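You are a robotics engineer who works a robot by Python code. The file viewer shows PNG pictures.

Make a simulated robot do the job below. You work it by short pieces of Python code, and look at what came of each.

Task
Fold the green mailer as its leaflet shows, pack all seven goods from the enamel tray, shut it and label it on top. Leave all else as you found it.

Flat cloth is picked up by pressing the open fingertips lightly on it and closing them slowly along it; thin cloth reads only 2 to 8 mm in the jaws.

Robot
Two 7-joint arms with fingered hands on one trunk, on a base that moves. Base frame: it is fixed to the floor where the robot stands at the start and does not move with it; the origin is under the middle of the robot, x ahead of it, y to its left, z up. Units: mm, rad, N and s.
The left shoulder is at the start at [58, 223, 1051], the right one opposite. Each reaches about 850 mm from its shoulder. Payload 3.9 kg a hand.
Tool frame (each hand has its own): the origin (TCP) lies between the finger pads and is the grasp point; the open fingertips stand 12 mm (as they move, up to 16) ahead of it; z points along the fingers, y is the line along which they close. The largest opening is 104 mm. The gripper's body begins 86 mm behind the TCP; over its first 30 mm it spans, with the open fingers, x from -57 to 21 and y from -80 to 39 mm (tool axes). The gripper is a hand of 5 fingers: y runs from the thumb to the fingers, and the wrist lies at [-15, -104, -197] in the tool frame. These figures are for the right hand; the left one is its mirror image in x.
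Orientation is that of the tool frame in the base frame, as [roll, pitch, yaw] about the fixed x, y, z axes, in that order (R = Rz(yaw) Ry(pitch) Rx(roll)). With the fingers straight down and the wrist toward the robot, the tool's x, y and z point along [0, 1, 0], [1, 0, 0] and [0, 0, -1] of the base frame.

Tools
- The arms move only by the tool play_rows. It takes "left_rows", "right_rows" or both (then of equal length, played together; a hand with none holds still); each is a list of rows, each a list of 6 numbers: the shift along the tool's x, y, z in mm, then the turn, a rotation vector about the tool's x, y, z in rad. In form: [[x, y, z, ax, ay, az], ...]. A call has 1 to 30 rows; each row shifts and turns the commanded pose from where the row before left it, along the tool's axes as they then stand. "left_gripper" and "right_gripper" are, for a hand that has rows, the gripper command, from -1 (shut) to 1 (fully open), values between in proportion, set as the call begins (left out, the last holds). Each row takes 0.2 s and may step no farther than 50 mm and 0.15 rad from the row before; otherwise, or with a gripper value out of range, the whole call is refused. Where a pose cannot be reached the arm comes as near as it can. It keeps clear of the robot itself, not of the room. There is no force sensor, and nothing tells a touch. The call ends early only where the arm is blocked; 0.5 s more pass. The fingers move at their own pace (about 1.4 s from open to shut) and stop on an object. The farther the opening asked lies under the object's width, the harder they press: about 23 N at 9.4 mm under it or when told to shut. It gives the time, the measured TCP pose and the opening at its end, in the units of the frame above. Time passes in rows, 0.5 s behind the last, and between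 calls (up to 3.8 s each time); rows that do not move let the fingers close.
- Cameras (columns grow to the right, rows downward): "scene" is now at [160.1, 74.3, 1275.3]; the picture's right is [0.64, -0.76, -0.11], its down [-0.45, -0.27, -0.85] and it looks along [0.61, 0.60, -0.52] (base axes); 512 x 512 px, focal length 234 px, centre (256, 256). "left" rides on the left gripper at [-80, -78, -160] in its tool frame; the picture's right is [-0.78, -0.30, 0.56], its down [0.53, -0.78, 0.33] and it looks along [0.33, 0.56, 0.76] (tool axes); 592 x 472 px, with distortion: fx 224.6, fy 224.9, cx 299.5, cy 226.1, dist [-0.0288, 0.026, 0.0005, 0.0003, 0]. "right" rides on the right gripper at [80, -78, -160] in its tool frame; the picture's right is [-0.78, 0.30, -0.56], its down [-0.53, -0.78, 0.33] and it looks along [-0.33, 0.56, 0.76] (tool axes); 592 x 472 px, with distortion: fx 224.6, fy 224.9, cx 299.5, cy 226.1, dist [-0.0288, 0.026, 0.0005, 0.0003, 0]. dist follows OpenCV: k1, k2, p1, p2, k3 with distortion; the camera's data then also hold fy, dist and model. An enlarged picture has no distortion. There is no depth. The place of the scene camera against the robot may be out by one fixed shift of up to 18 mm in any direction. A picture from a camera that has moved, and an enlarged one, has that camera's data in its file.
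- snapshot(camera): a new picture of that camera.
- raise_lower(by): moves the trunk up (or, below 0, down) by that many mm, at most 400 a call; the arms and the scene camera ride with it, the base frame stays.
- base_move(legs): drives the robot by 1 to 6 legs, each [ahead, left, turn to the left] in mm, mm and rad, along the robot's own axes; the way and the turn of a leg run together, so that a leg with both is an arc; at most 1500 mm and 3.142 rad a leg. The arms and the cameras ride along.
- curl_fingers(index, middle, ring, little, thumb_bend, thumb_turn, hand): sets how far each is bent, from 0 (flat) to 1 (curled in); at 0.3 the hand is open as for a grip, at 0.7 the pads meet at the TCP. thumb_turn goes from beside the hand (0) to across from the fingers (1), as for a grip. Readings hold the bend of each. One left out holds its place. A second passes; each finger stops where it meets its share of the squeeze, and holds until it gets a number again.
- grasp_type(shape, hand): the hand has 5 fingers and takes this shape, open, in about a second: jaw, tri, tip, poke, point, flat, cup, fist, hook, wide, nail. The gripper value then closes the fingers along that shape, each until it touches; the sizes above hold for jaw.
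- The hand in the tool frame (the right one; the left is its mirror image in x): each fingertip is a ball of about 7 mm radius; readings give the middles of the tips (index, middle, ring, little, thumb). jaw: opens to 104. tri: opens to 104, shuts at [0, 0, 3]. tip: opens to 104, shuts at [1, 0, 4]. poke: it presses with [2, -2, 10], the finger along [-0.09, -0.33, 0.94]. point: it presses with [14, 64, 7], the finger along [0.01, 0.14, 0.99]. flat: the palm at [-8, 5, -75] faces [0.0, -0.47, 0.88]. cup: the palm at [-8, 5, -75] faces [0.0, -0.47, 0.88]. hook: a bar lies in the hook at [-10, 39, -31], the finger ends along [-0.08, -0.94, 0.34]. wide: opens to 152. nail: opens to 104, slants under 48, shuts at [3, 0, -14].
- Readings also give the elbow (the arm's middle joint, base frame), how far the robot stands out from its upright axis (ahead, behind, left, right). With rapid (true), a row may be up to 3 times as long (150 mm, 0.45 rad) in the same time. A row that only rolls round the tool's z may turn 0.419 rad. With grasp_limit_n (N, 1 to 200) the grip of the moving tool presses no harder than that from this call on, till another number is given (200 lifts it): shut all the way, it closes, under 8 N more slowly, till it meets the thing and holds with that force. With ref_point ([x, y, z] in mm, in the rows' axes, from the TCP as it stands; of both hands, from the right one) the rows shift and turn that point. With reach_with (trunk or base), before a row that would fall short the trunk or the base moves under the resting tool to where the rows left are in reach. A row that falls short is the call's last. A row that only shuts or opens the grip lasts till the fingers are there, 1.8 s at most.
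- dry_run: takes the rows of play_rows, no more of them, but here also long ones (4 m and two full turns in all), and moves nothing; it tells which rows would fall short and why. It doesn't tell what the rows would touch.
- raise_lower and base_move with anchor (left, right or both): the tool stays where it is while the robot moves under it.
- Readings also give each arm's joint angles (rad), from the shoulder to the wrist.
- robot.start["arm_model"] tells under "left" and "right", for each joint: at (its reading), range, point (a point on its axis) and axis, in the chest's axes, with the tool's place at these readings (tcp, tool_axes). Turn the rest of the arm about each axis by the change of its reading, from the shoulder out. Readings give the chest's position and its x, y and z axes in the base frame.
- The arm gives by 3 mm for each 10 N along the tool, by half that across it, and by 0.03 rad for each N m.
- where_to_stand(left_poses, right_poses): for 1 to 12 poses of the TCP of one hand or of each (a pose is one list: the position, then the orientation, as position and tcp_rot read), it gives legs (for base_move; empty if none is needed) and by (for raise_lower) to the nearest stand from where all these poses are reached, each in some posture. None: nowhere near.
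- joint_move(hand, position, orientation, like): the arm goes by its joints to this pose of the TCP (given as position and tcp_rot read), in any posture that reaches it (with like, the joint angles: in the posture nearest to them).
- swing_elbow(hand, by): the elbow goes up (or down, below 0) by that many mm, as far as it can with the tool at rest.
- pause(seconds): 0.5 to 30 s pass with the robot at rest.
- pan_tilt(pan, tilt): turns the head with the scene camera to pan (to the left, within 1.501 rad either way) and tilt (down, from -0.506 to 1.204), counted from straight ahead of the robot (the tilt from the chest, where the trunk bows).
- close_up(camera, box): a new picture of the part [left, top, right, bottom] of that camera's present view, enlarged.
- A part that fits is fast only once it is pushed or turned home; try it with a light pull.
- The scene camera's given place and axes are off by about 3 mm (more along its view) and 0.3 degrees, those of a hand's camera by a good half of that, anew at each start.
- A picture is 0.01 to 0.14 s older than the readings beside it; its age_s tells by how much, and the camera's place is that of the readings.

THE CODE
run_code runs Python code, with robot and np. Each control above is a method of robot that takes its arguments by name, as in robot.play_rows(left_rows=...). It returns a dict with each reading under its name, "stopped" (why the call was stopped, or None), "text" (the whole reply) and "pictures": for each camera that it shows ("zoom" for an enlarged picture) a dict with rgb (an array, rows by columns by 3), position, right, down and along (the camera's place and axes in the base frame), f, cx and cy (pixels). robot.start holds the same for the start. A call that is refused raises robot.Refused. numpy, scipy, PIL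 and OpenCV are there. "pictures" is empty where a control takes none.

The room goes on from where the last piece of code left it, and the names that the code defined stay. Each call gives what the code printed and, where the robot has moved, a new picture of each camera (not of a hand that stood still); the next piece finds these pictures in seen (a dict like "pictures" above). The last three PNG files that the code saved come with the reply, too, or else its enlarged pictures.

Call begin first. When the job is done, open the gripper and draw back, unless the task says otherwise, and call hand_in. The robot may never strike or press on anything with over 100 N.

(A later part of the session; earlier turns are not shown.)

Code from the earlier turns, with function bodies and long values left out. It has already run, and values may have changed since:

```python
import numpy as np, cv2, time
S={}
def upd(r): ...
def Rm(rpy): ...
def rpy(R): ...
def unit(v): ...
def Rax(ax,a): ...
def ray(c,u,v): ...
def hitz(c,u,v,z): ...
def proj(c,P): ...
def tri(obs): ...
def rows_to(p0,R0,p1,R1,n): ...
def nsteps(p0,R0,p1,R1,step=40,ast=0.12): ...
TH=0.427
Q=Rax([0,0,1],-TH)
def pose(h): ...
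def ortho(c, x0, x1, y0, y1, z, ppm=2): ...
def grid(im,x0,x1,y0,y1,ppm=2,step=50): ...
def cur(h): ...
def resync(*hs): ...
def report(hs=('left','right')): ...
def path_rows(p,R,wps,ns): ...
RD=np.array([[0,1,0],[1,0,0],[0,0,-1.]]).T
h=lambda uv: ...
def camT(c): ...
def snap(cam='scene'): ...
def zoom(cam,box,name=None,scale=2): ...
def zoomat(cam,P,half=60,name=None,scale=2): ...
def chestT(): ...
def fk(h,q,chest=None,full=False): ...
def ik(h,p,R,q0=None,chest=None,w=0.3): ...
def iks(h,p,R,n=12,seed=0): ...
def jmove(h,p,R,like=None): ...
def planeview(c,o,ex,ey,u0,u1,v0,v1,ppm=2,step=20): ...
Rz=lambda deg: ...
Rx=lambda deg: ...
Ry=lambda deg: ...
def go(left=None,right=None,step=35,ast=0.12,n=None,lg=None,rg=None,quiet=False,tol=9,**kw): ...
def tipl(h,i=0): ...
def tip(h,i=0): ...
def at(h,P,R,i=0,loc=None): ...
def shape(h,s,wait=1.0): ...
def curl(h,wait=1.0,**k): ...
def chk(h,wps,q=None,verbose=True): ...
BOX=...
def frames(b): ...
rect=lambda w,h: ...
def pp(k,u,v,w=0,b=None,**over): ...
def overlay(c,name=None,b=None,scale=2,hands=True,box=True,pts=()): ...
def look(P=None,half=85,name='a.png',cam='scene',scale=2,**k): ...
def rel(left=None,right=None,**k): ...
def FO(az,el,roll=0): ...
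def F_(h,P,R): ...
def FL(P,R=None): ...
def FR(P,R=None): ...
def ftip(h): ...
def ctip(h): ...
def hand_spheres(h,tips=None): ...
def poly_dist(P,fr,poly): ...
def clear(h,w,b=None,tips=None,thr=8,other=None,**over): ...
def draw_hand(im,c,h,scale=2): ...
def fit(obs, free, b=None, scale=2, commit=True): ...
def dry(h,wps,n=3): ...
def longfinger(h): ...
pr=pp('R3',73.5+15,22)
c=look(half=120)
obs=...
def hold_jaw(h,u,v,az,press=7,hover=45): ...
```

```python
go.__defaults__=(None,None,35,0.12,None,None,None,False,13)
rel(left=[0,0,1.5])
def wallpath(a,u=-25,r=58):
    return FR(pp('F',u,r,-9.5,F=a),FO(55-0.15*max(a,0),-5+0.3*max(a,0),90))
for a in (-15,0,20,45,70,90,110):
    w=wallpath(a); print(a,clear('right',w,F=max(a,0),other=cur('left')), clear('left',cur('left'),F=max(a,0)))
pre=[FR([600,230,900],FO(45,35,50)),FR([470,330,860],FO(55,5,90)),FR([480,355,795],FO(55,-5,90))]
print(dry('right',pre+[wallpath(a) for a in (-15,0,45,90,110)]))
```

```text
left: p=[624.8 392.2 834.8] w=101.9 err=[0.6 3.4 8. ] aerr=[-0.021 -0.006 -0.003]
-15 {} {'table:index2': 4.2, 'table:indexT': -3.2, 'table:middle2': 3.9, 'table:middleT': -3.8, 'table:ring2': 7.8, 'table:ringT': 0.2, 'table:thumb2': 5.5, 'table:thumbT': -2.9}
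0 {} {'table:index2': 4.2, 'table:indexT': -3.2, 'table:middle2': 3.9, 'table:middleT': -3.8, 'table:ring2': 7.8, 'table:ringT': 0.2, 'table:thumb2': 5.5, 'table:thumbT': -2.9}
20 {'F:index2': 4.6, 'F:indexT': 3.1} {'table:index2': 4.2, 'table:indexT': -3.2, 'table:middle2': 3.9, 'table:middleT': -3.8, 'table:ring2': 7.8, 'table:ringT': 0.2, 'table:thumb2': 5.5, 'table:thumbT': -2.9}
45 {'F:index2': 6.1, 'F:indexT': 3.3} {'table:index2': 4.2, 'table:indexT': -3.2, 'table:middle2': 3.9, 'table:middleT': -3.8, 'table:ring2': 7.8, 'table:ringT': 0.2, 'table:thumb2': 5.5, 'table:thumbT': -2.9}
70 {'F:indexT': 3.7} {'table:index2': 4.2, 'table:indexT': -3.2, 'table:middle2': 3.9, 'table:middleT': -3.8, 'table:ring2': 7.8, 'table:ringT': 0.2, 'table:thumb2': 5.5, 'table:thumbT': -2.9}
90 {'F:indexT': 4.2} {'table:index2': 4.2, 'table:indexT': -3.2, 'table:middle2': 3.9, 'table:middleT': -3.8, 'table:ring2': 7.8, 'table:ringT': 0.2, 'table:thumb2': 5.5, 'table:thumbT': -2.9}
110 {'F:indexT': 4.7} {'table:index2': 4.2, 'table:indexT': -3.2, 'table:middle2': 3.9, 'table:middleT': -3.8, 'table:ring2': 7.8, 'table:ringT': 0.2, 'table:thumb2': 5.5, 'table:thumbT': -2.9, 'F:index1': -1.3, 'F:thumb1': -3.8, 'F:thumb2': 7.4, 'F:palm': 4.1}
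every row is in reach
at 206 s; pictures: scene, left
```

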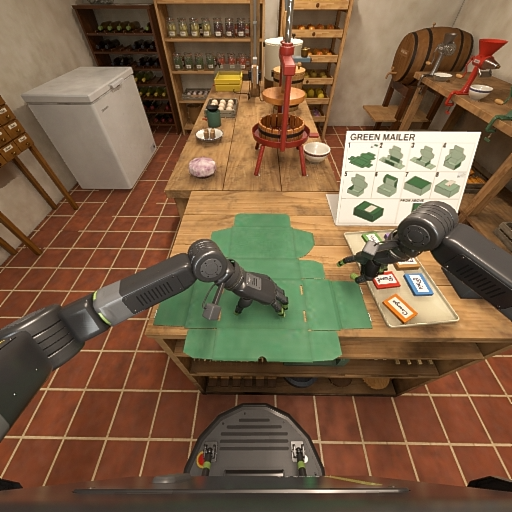

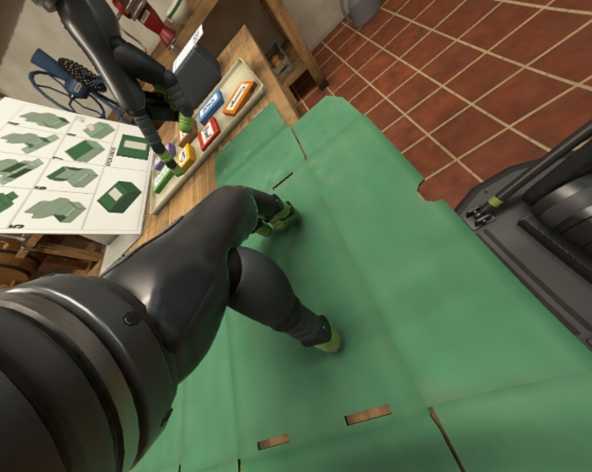

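```python
go(right=pre); go(right=wallpath(-15))
for a0,a1 in ((-15,0),(0,20),(20,45)):
    go(right=[wallpath(a) for a in np.linspace(a0,a1,4)[1:]],step=6); print(a1,tipl('right'),tip('right'),ctip('right'))
c=look(half=90,b=dict(BOX,F=43))
```

```text
right: p=[379.1 347.5 775.5] w=51.3 err=[-1.5 -2.4 -2.1] aerr=[-0.001 -0.001 -0.004]
right: p=[428.8 357.5 777.7] w=51.3 err=[ 0.  -2.3 -2.5] aerr=[-0.     0.    -0.003]
right: p=[422.  357.8 792.1] w=51.3 err=[-2.4 -2.1 -2.8] aerr=[-0.001  0.003 -0.004]
0 [ 11.7  96.  -25. ] [520.468 358.672 808.607] [523.717 364.983 812.3  ]
right: p=[422.4 361.6 818.6] w=51.7 err=[-1.1 -2.3 -3.2] aerr=[ 0.001  0.016 -0.004]
20 [ 12.8  96.7 -25.9] [522.732 357.685 828.726] [523.966 364.98  832.71 ]
right: p=[431.1 369.5 851.7] w=52.4 err=[-1.9 -0.2 -1.8] aerr=[ 0.004  0.013 -0.003]
45 [ 10.7  97.1 -26.6] [531.853 359.109 852.222] [533.986 364.863 856.095]
at 217 s; pictures: scene, right, left, a.png
```

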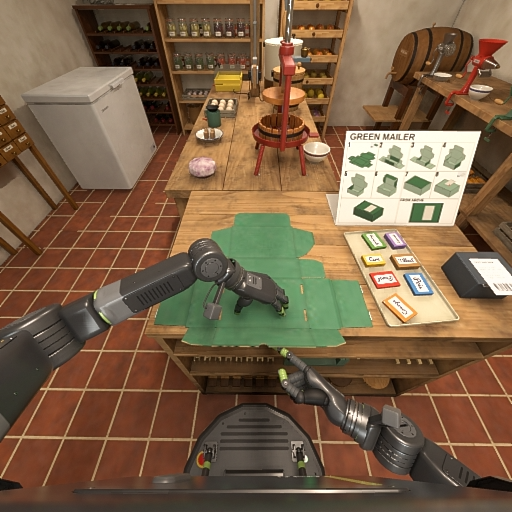

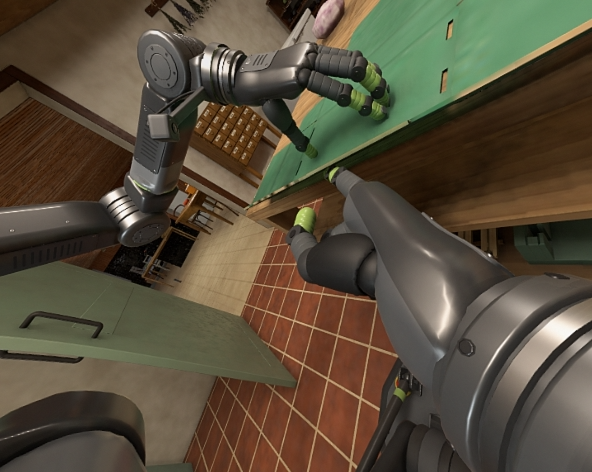

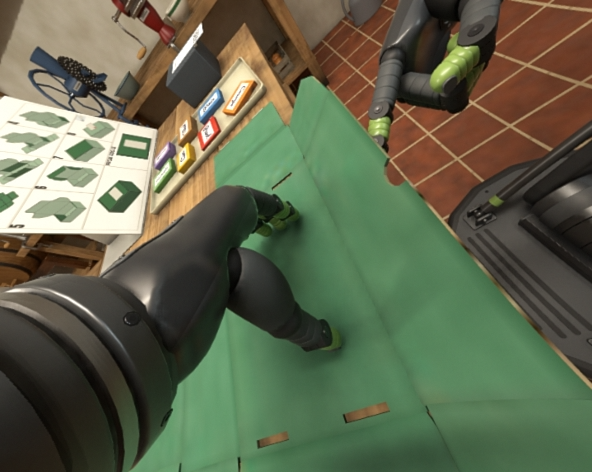

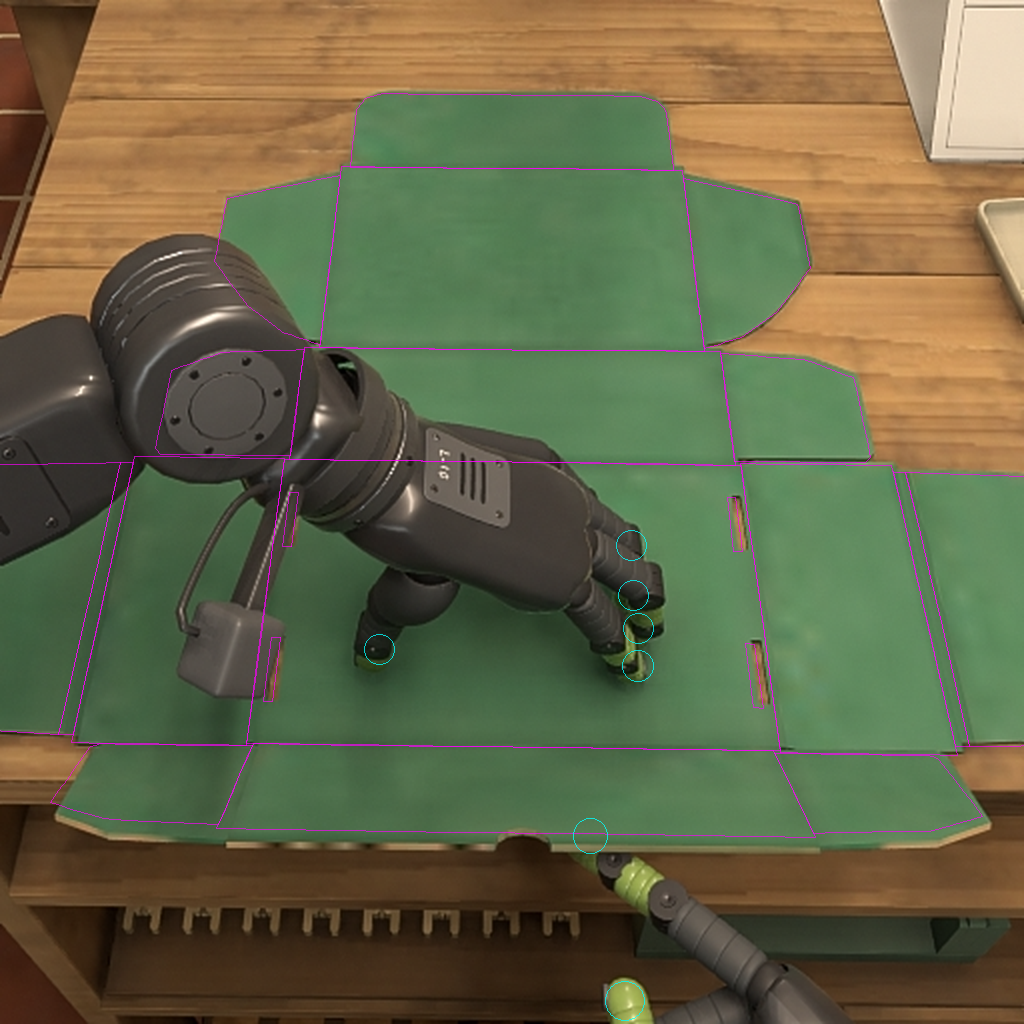

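```python
go(right=[wallpath(a) for a in np.linspace(45,97,7)[1:]],step=6); print(tipl('right'),tip('right'),ctip('right'))
c=look(half=90,b=dict(BOX,F=92))
go(right=[wallpath(a) for a in np.linspace(97,25,7)[1:]],step=10)
upd(robot.pause(seconds=1))
c2=look(half=90,b=dict(BOX,F=60),name='b.png')
```

```text
right: p=[480.2 382.8 894.8] w=51.4 err=[-1.  -1.1 -0.3] aerr=[ 0.007 -0.     0.002]
[ 13.2  97.  -24.8] [578.003 360.694 882.392] [579.352 364.332 880.525]
right: p=[424.4 361.9 827.2] w=51.0 err=[-0.1 -3.1 -1.2] aerr=[ 0.001 -0.001 -0.   ]
at 228 s; pictures: scene, right, a.png, b.png
```

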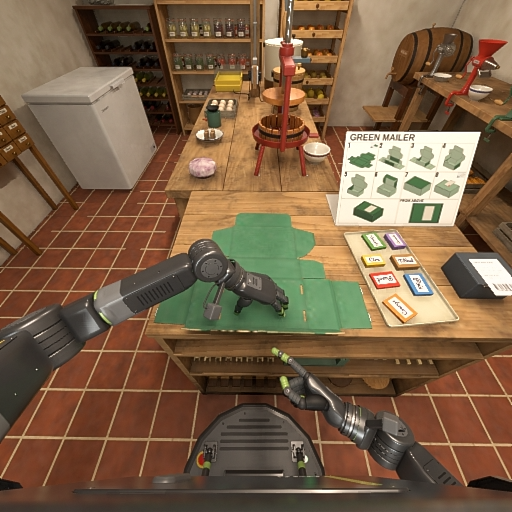

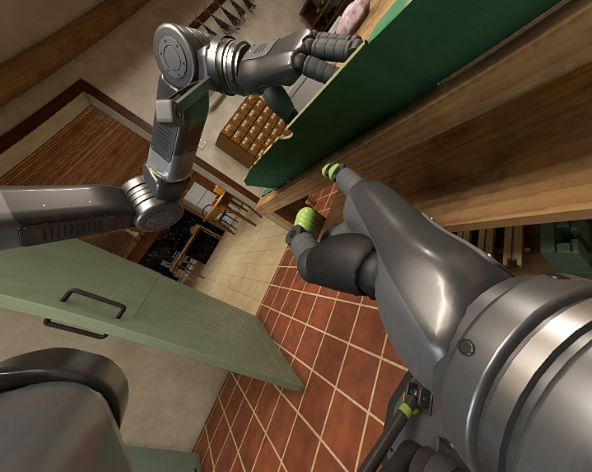

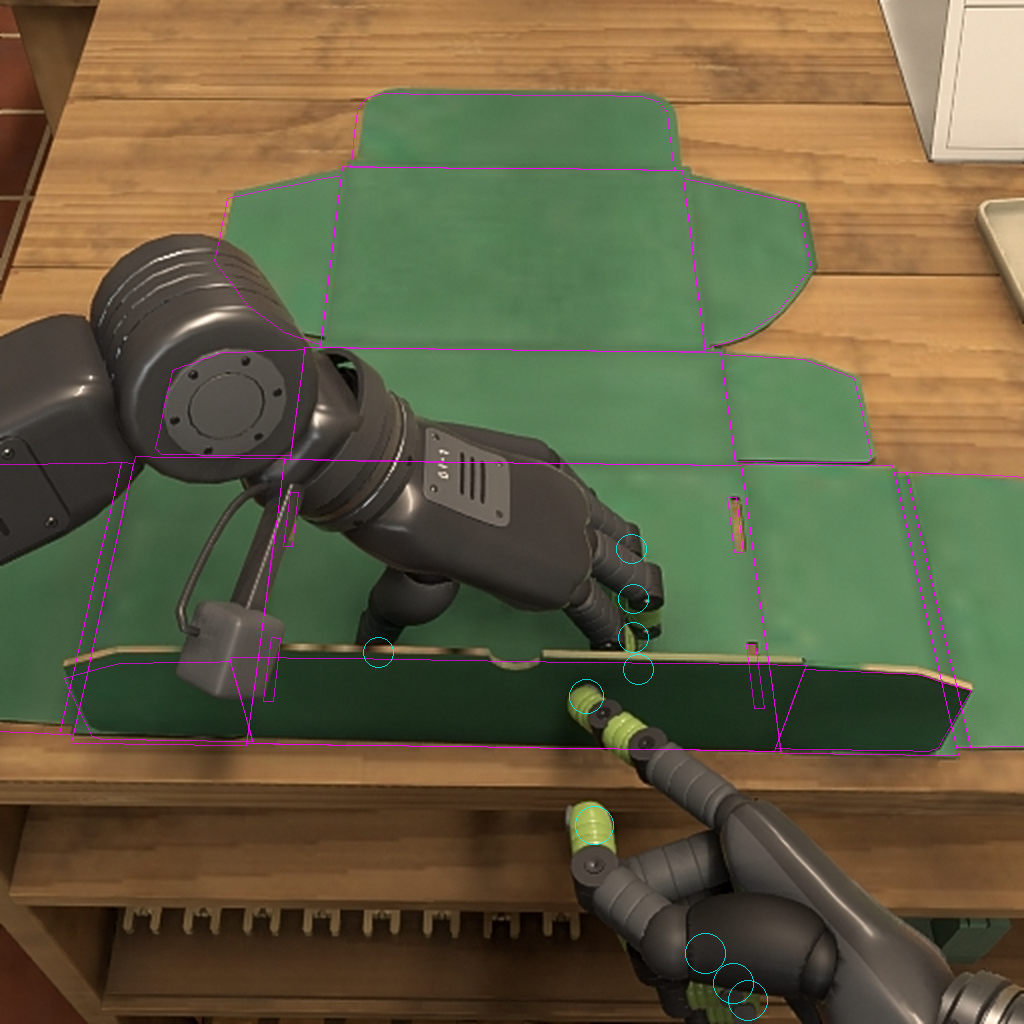

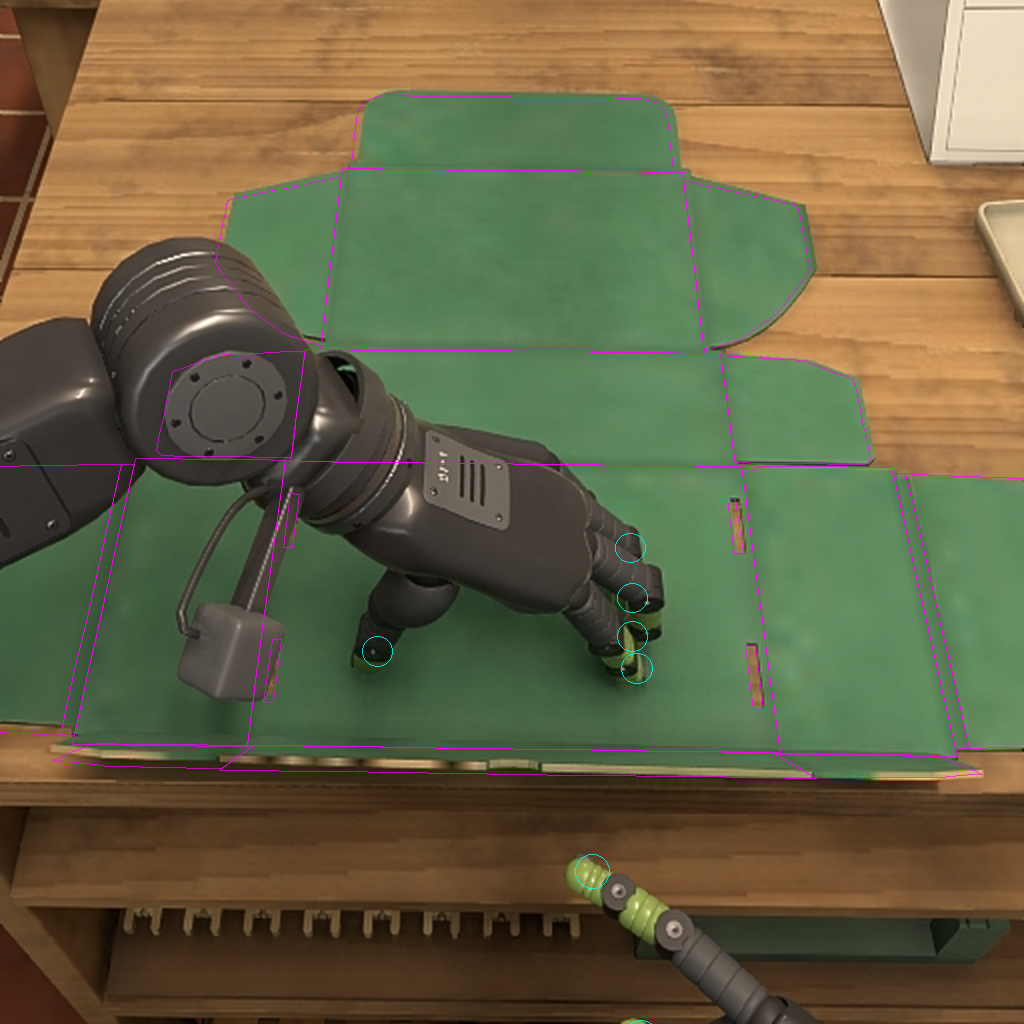

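```python
obs=[(c2,(755,676),'base',-112,-41),(c2,(737,526),'base',-112,41),(c2,(814,774),'F',-116.2,78.5),(c2,(515,764),'F',0,78.5),(c2,(228,197),'WL',119,68.5),(c2,(806,206),'WR',119,68.5)]
b=fit(obs,['x','y','yaw','F'])
rel(left=[0,0,25],step=10); hold_jaw('left',0,15,-90,press=5,hover=20)
print(clear('left',cur('left'),F=122))
go(right=[wallpath(a) for a in np.linspace(25,60,3)[1:]])
go(right=[wallpath(a) for a in np.linspace(60,122,8)[1:]],step=6); print(tipl('right'),tip('right'),ctip('right'))
c=look(half=90,b=dict(BOX,F=118))
go(right=[wallpath(a) for a in np.linspace(122,55,7)[1:]],step=10)
upd(robot.pause(seconds=1))
c2=look(half=90,b=dict(BOX,F=86),name='b.png')
```

```text
{'x': 660.21, 'y': 388.09, 'yaw': -1.14, 'F': 61.67} res mm [0.5 0.3 0.7 0.7 2.8 2.5]
left: p=[623.4 391.8 852.7] w=95.0 err=[-0.8  3.   0.9] aerr=[ 0.003 -0.    -0.003]
left: p=[675.6 388.1 853.9] w=95.0 err=[0.4 0.3 1.6] aerr=[ 0.002 -0.001 -0.003]
left: p=[673.8 390.4 832.9] w=94.3 err=[-1.4  2.6  5.6] aerr=[-0.015 -0.008 -0.004]
{'table:index2': 4.7, 'table:indexT': -2.7, 'table:middle2': 4.9, 'table:middleT': -2.7, 'table:ringT': 0.7, 'table:thumb2': 7.0, 'table:thumbT': -1.4}
right: p=[445.3 372.5 867.1] w=51.0 err=[ 0.6 -1.6 -2.5] aerr=[ 0.001 -0.    -0.003]
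right: p=[508.9 390.2 896.7] w=49.5 err=[-1.7 -1.4 -1.8] aerr=[ 0.005  0.004 -0.   ]
[ 10.5  94.2 -22. ] [599.345 362.394 874.066] [605.202 364.18  876.021]
right: p=[440.4 371.9 862. ] w=51.3 err=[-0.4 -1.  -2.6] aerr=[ 0.002  0.003 -0.005]
at 246 s; pictures: scene, right, left, a.png, b.png
```

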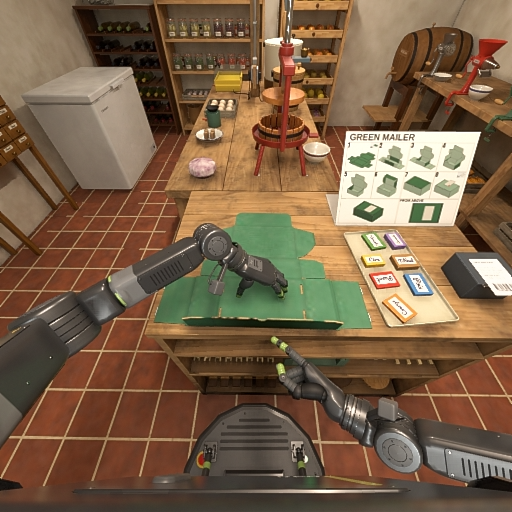

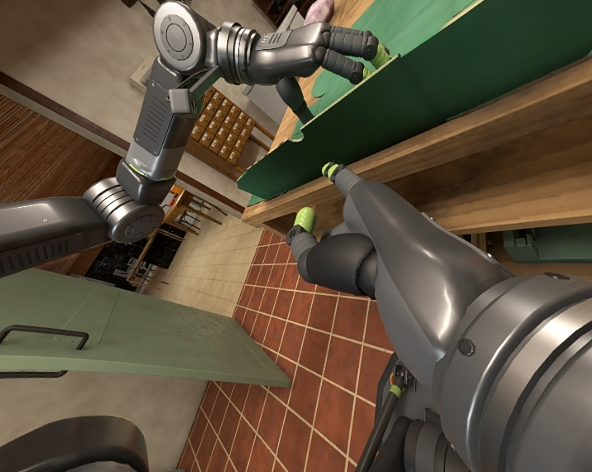

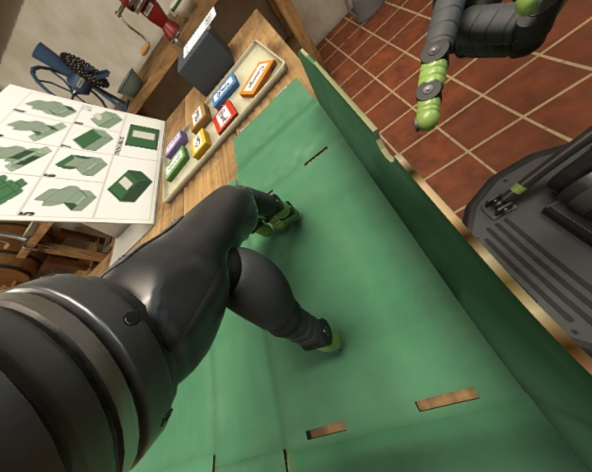

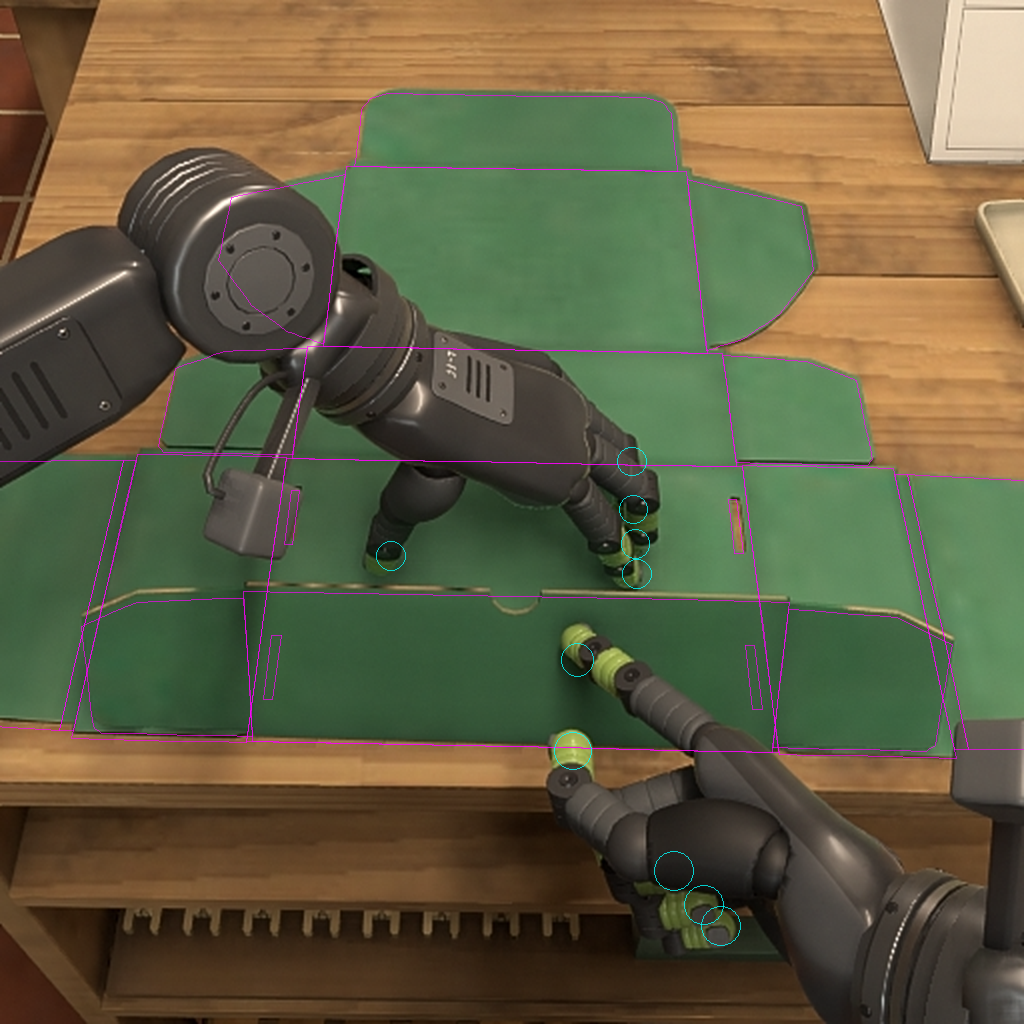

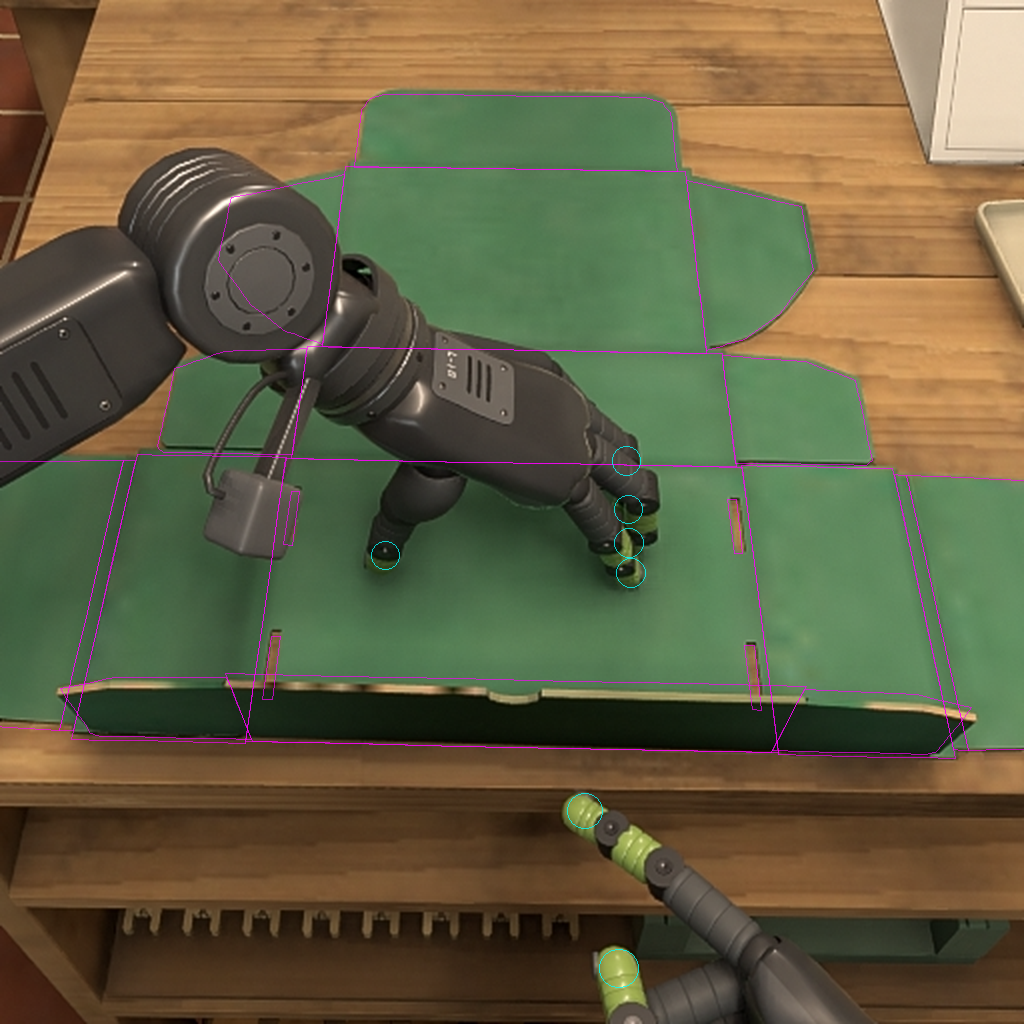

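```python
go(right=[wallpath(a) for a in np.linspace(55,80,3)[1:]])
go(right=[wallpath(a) for a in np.linspace(80,127,7)[1:]],step=6)
go(right=[wallpath(a) for a in np.linspace(127,55,7)[1:]],step=10)
rel(left=[0,0,90],step=15)
go(right=FR([560,200,950],FO(45,35,50)))
c2=look(half=90,b=dict(BOX,F=88),name='b.png')
```

```text
right: p=[464.  378.  883.7] w=51.3 err=[ 0.5 -1.5 -2.6] aerr=[ 0.001 -0.002 -0.002]
right: p=[517.5 391.1 896.3] w=48.8 err=[ 1.5 -2.  -1.6] aerr=[ 0.001  0.006 -0.007]
right: p=[440.7 370.8 862. ] w=53.2 err=[ 0.  -2.1 -2.6] aerr=[ 0.001  0.003 -0.002]
left: p=[673.8 391.3 919. ] w=95.3 err=[-1.4  3.5  1.7] aerr=[ 0.003 -0.001 -0.004]
right: p=[464.  177.9 934.1] w=53.2 err=[ 1.5  1.2 -2.9] aerr=[ 0.001  0.003 -0.004]
at 260 s; pictures: scene, right, left, b.png
```

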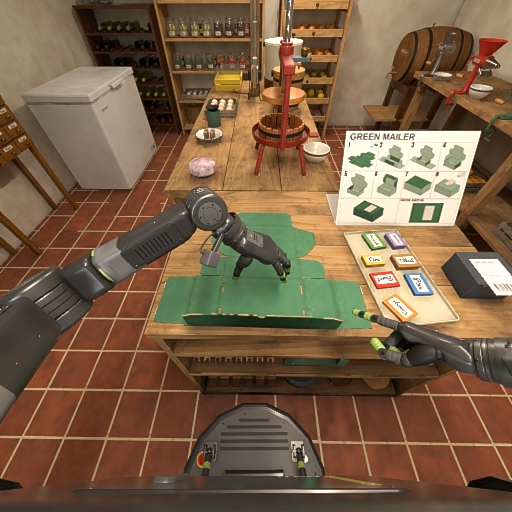

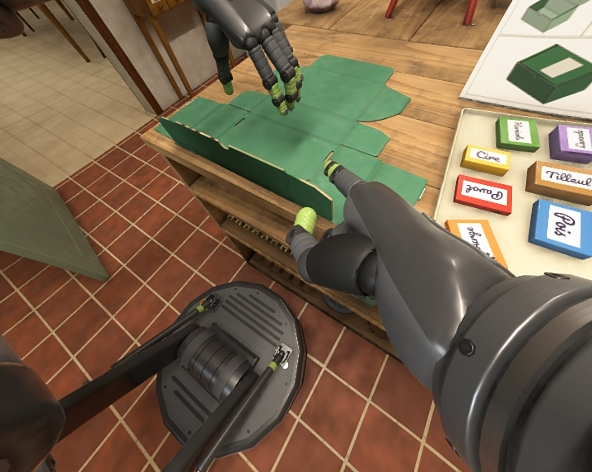

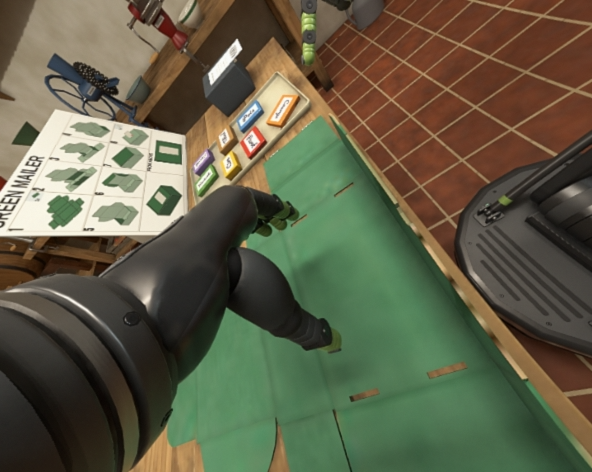

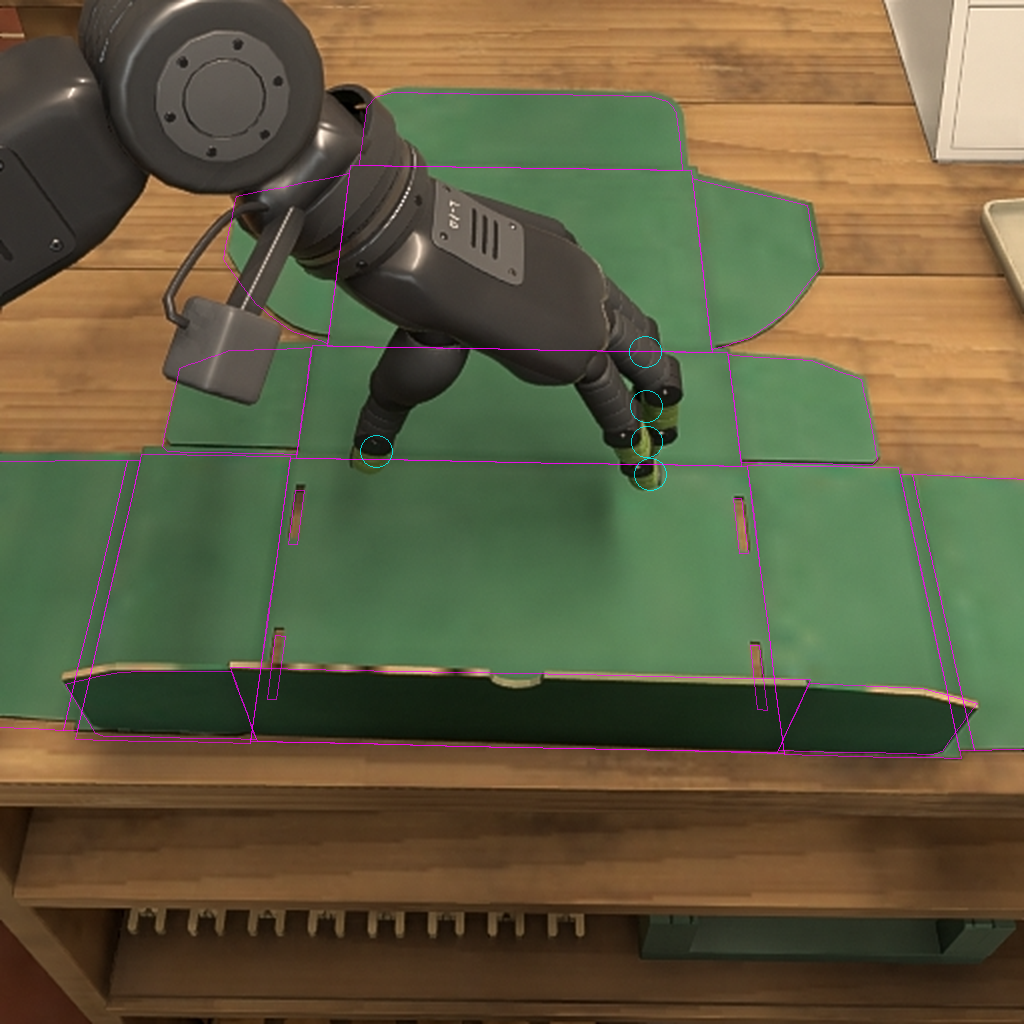

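```python
BOX['F']=88
def pinch_pose(k,u,v,b=None,flip=False,tilt=0,**over):
    # tool z along -d of the panel, y along its inner normal (fingers inside), tilt about y
    o,e,d,n=frames(dict(b or BOX,**over))[k]; z=-d; y=-n if flip else n; x=np.cross(y,z)
    R=np.stack([x,y,z],1)@Ry(tilt)
    return (o+u*e+v*d-1.0*n,R)
for t in (0,15,-15):
    w=pinch_pose('F',60,52,tilt=t); w2=(w[0]+[0,145,0],w[1]); print(t,w[1][:,2]); chk('left',[w,w2]); print(dry('left',[(w[0]+[0,0,60],w[1]),w,w2]))
```

```text
0 [ 0.035 -0.001 -0.999]
left [581. 450. 874.] err 0.0 [ 0.55  0.41 -1.17  2.29  0.03 -1.84  1.2 ] margin 0.16 elbow [430. 744. 950.]
left [581. 595. 874.] err 0.0 [ 0.26  0.88 -0.76  2.46  0.23 -1.5   1.05] margin 0.06 elbow [ 332.  873. 1002.]
every row is in reach
15 [ 0.039  0.258 -0.965]
left [581. 450. 874.] err 0.0 [ 1.16  0.3  -1.74  2.18  0.45 -1.98  1.68] margin 0.03 elbow [ 554.  706. 1074.]
left [581. 595. 874.] err 0.0 [ 1.21  0.83 -1.83  2.43  0.33 -1.71  1.56] margin 0.09 elbow [ 482.  858. 1119.]
every row is in reach
-15 [ 0.029 -0.259 -0.965]
left [581. 450. 874.] err 0.0 [ 0.35  0.52 -0.95  2.35  0.09 -1.54  1.19] margin 0.16 elbow [371. 777. 937.]
left [581. 595. 874.] err 0.0 [ 0.11  1.07 -0.61  2.43  0.4  -1.1   1.17] margin 0.09 elbow [ 297.  910. 1045.]
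every row is in reach
at 264 s; pictures: scene
```

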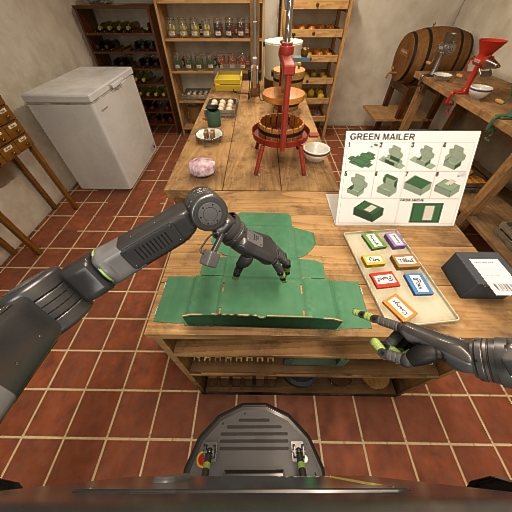

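```python
w=pinch_pose('F',38,54,tilt=-12)
go(left=[(np.array([640,420,960]),Rz(-60)@RD),(w[0]+[0,0,70],w[1])],lg=-0.2)
go(left=w,step=15)
r=go(left=w,lg=-1,n=6,grasp_limit_n=15); print(S['left_fingertips'])
c=look(half=90)
```

```text
left: p=[580.1 429.8 947.9] w=41.4 err=[-0.8  2.1  2.2] aerr=[-0.004 -0.004  0.   ]
left: p=[579.2 430.1 879.2] w=41.4 err=[-1.7  2.5  3.5] aerr=[-0.004 -0.004  0.   ]
left: p=[579.2 430.  879.3] w=0.0 err=[-1.7  2.4  3.6] aerr=[-0.003 -0.004 -0.002]
[[-5.4, 3.6, 3.4], [10.8, 5.9, 3.4], [28.4, 4.5, 0.7], [43.7, 3.5, -12.3], [-0.9, -8.4, 2.3]]
at 273 s; pictures: scene, left, a.png
```

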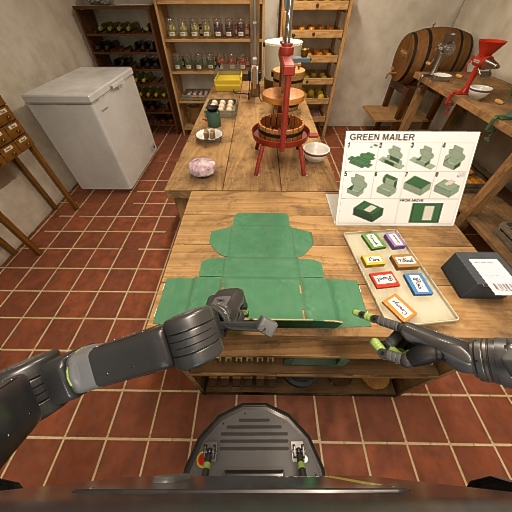

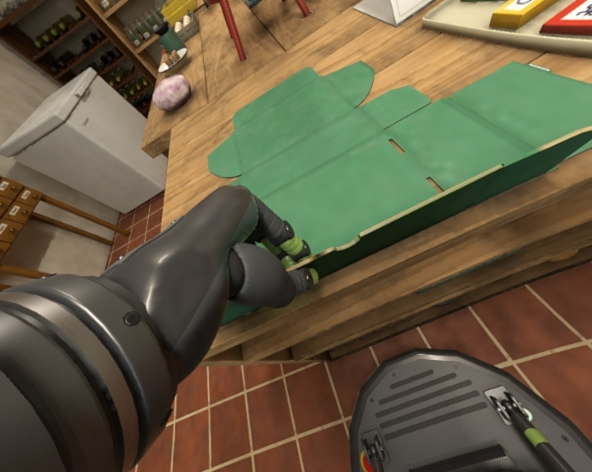

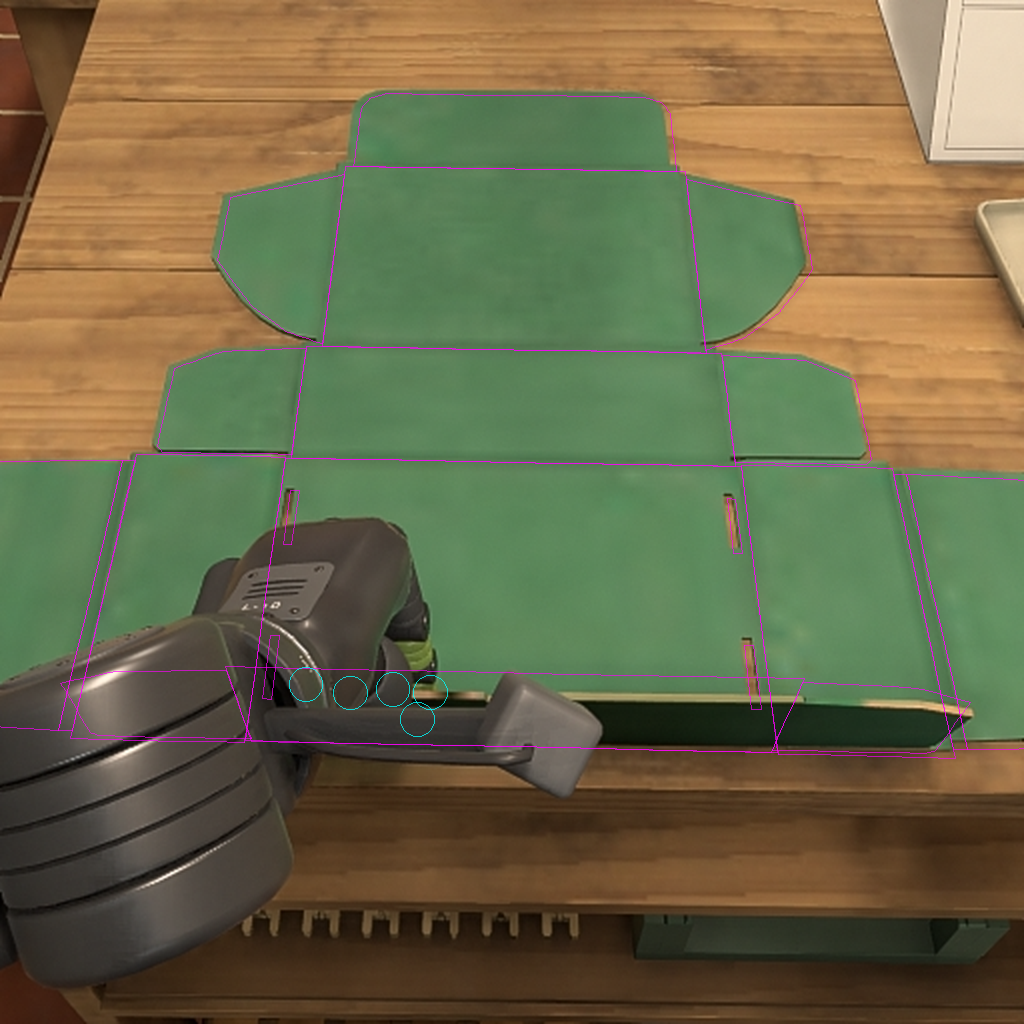

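```python
rel(left=[4,0,1],step=3)
rel(left=[6,70,0],step=7)
c=look(half=110,b=dict(BOX,y=BOX['y']+70,x=BOX['x']+6))
```

```text
left: p=[582.2 428.8 878. ] w=0.0 err=[-2.6  1.1  1.3] aerr=[-0.003 -0.004 -0.002]
left: p=[587.9 499.4 878. ] w=0.0 err=[-3.   1.7  1.3] aerr=[-0.003 -0.004 -0.002]
at 277 s; pictures: scene, left, a.png
```

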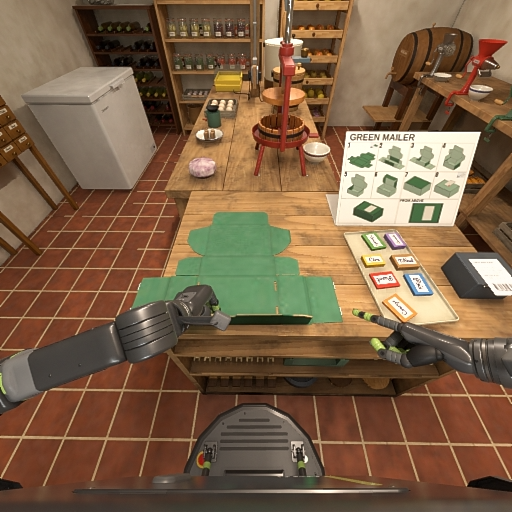

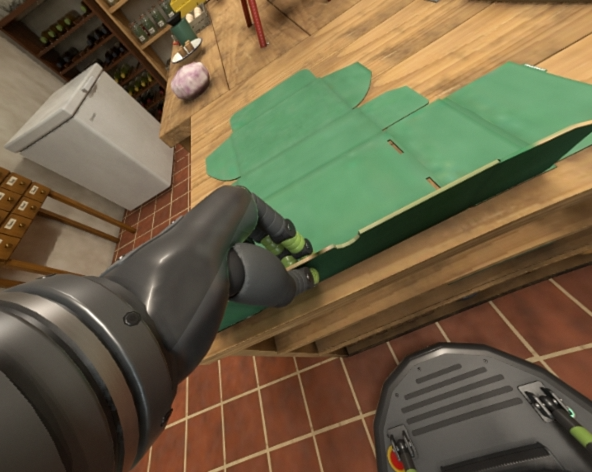

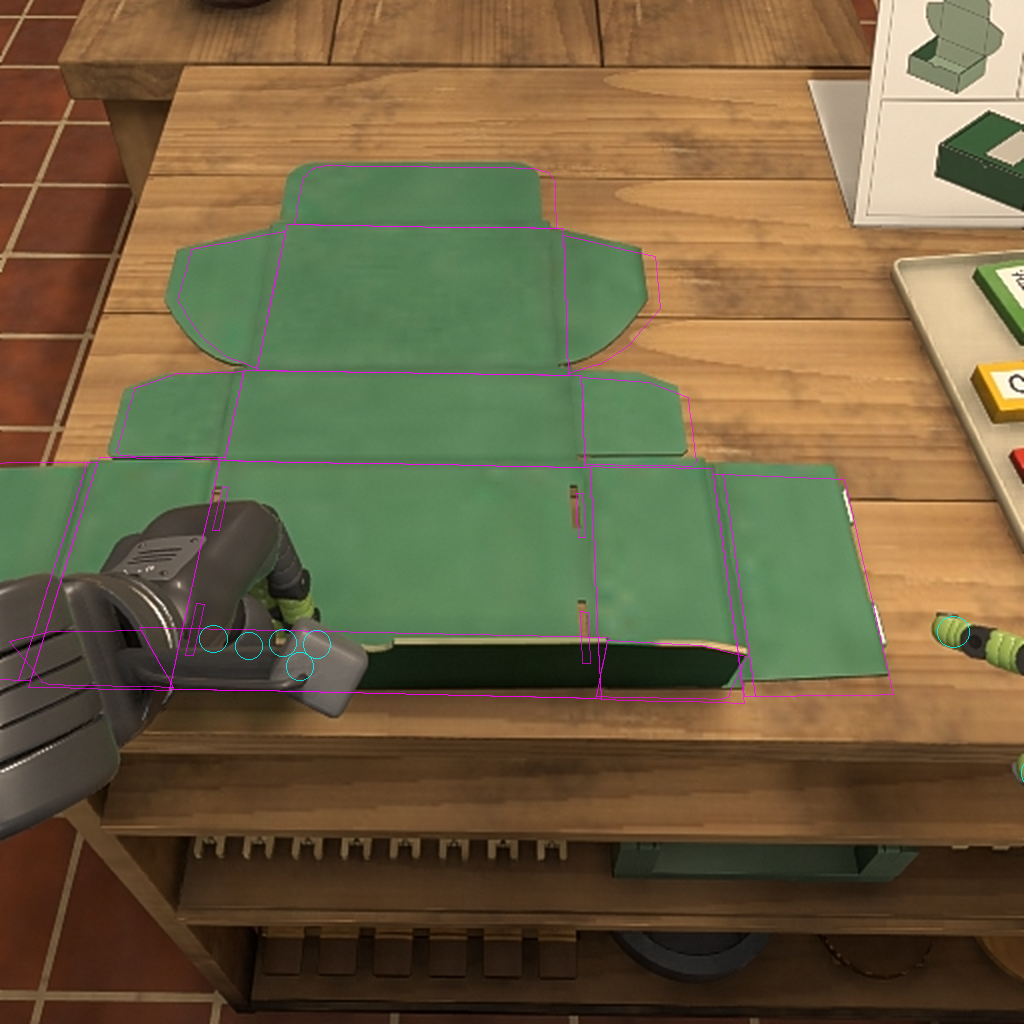

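```python
def basemove(legs,**k):
    r=upd(robot.base_move(legs=legs,**k)); resync(); print(r['stopped'],(Q@np.r_[S['robot x, y, heading'][:2],0]).round(1),round(S['robot x, y, heading'][2]-TH,3)); report(); return r
def trunk(by,**k):
    r=upd(robot.raise_lower(by=by,**k)); resync(); print(r['stopped'],chestT()[0],S['trunk travel left (down, up)']); report(); return r
go(right=FR([600,150,1000],FO(45,45,20)))
basemove([[0,140,0]],anchor='left')
print(S['left_joint angles'])
p0=cur('left')[0].copy()
print(dry('left',(p0+[0,132,0],cur('left')[1])))
rel(left=[0,132,0],step=8)
BOX.update(x=669,y=592,yaw=0.3)
c=look(half=110)
```

```text
right: p=[519.5  89.6 988.7] w=53.2 err=[ 0.6 -1.2 -0.4] aerr=[-0.001  0.001 -0.001]
None [251.1 548.7   0. ] 0.005
left: p=[588.7 500.6 877.6] w=0.0
right: p=[518.3 231.1 987.6] w=53.2
[0.609, 0.258, -1.227, 2.155, 0.051, -1.705, 1.363]
every row is in reach
left: p=[590.5 633.6 878.1] w=0.0 err=[1.9 1.1 0.5] aerr=[-0.001 -0.002 -0.002]
at 286 s; pictures: scene, right, left, a.png
```

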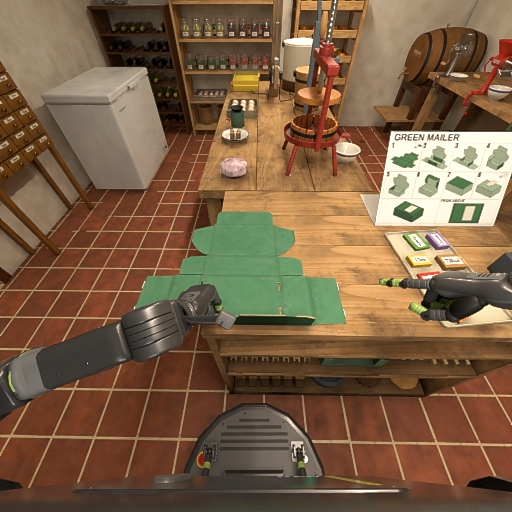

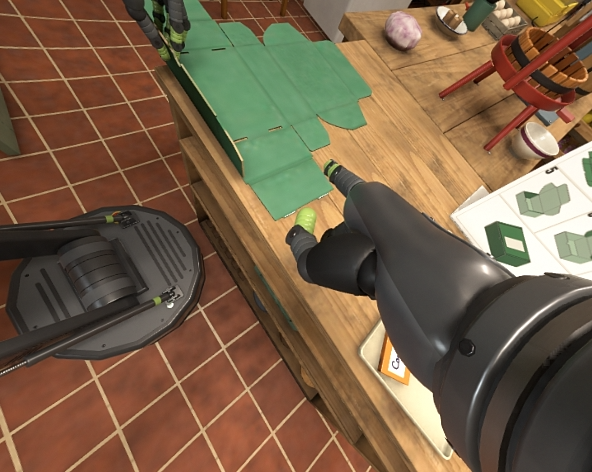

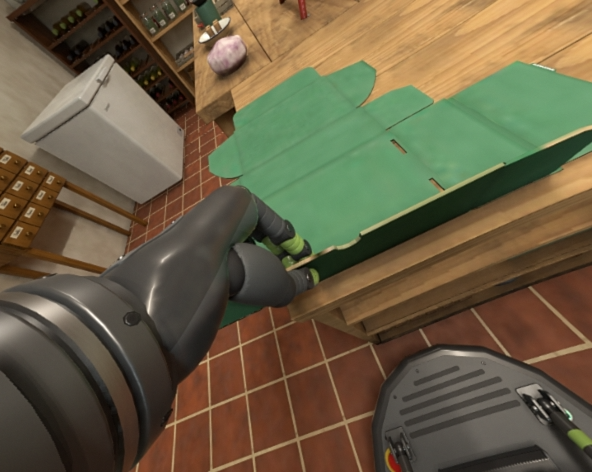

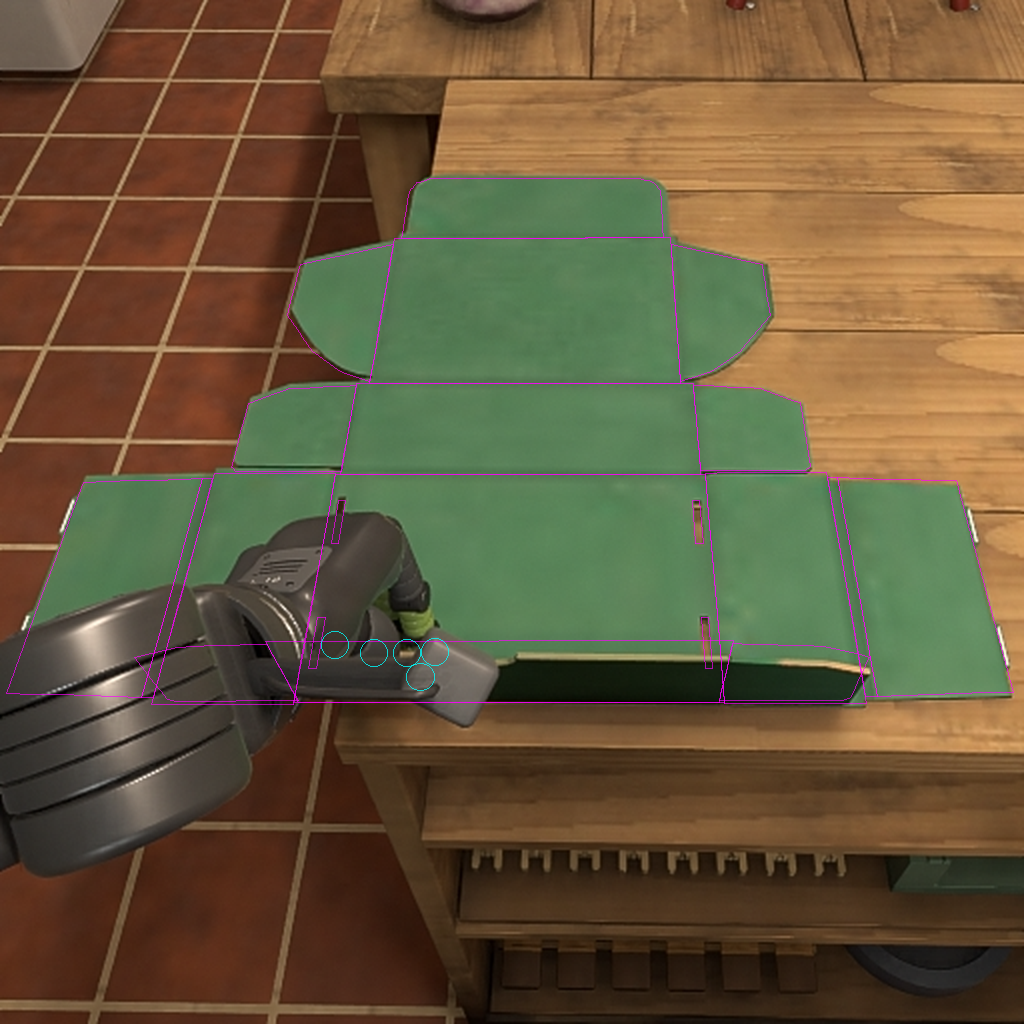

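```python
go(left=cur('left'),lg=-0.3,n=4)
rel(left=[0,0,70],step=15)
go(left=(np.array([620,800,1130.]),Rz(-40)@RD),right=FR([640,300,1130],FO(50,45,10)))
shape('right','jaw',0); longfinger('left')
trunk(-130)
upd(robot.pan_tilt(pan=0.1,tilt=0.7))
c=look(half=120)
```

```text
left: p=[590.1 633.3 876.3] w=34.7 err=[ 1.5  0.7 -1.3] aerr=[-0.001  0.     0.   ]
left: p=[591.8 633.3 948.1] w=34.7 err=[3.1 0.7 0.5] aerr=[-0.002  0.002  0.002]
left: p=[ 620.4  801.2 1129.8] w=34.7 err=[ 0.4  1.2 -0.2] aerr=[-0.003  0.001 -0.001]
right: p=[ 573.9  223.9 1119.1] w=53.2 err=[-0.3 -0.4  1. ] aerr=[-0.001 -0.    -0.002]
left [[-11.9, 96.1, -25.0], [9.2, -6.1, -57.9], [25.1, -8.6, -63.5], [36.6, -10.1, -67.6], [-17.6, 31.1, -27.0]]
None [ 261.207  549.458 1078.   ] [-194.0, 197.0]
left: p=[ 621.3  800.8 1000.5] w=51.0
right: p=[573.8 225.2 988. ] w=98.8
at 302 s; pictures: scene, right, left, a.png
```

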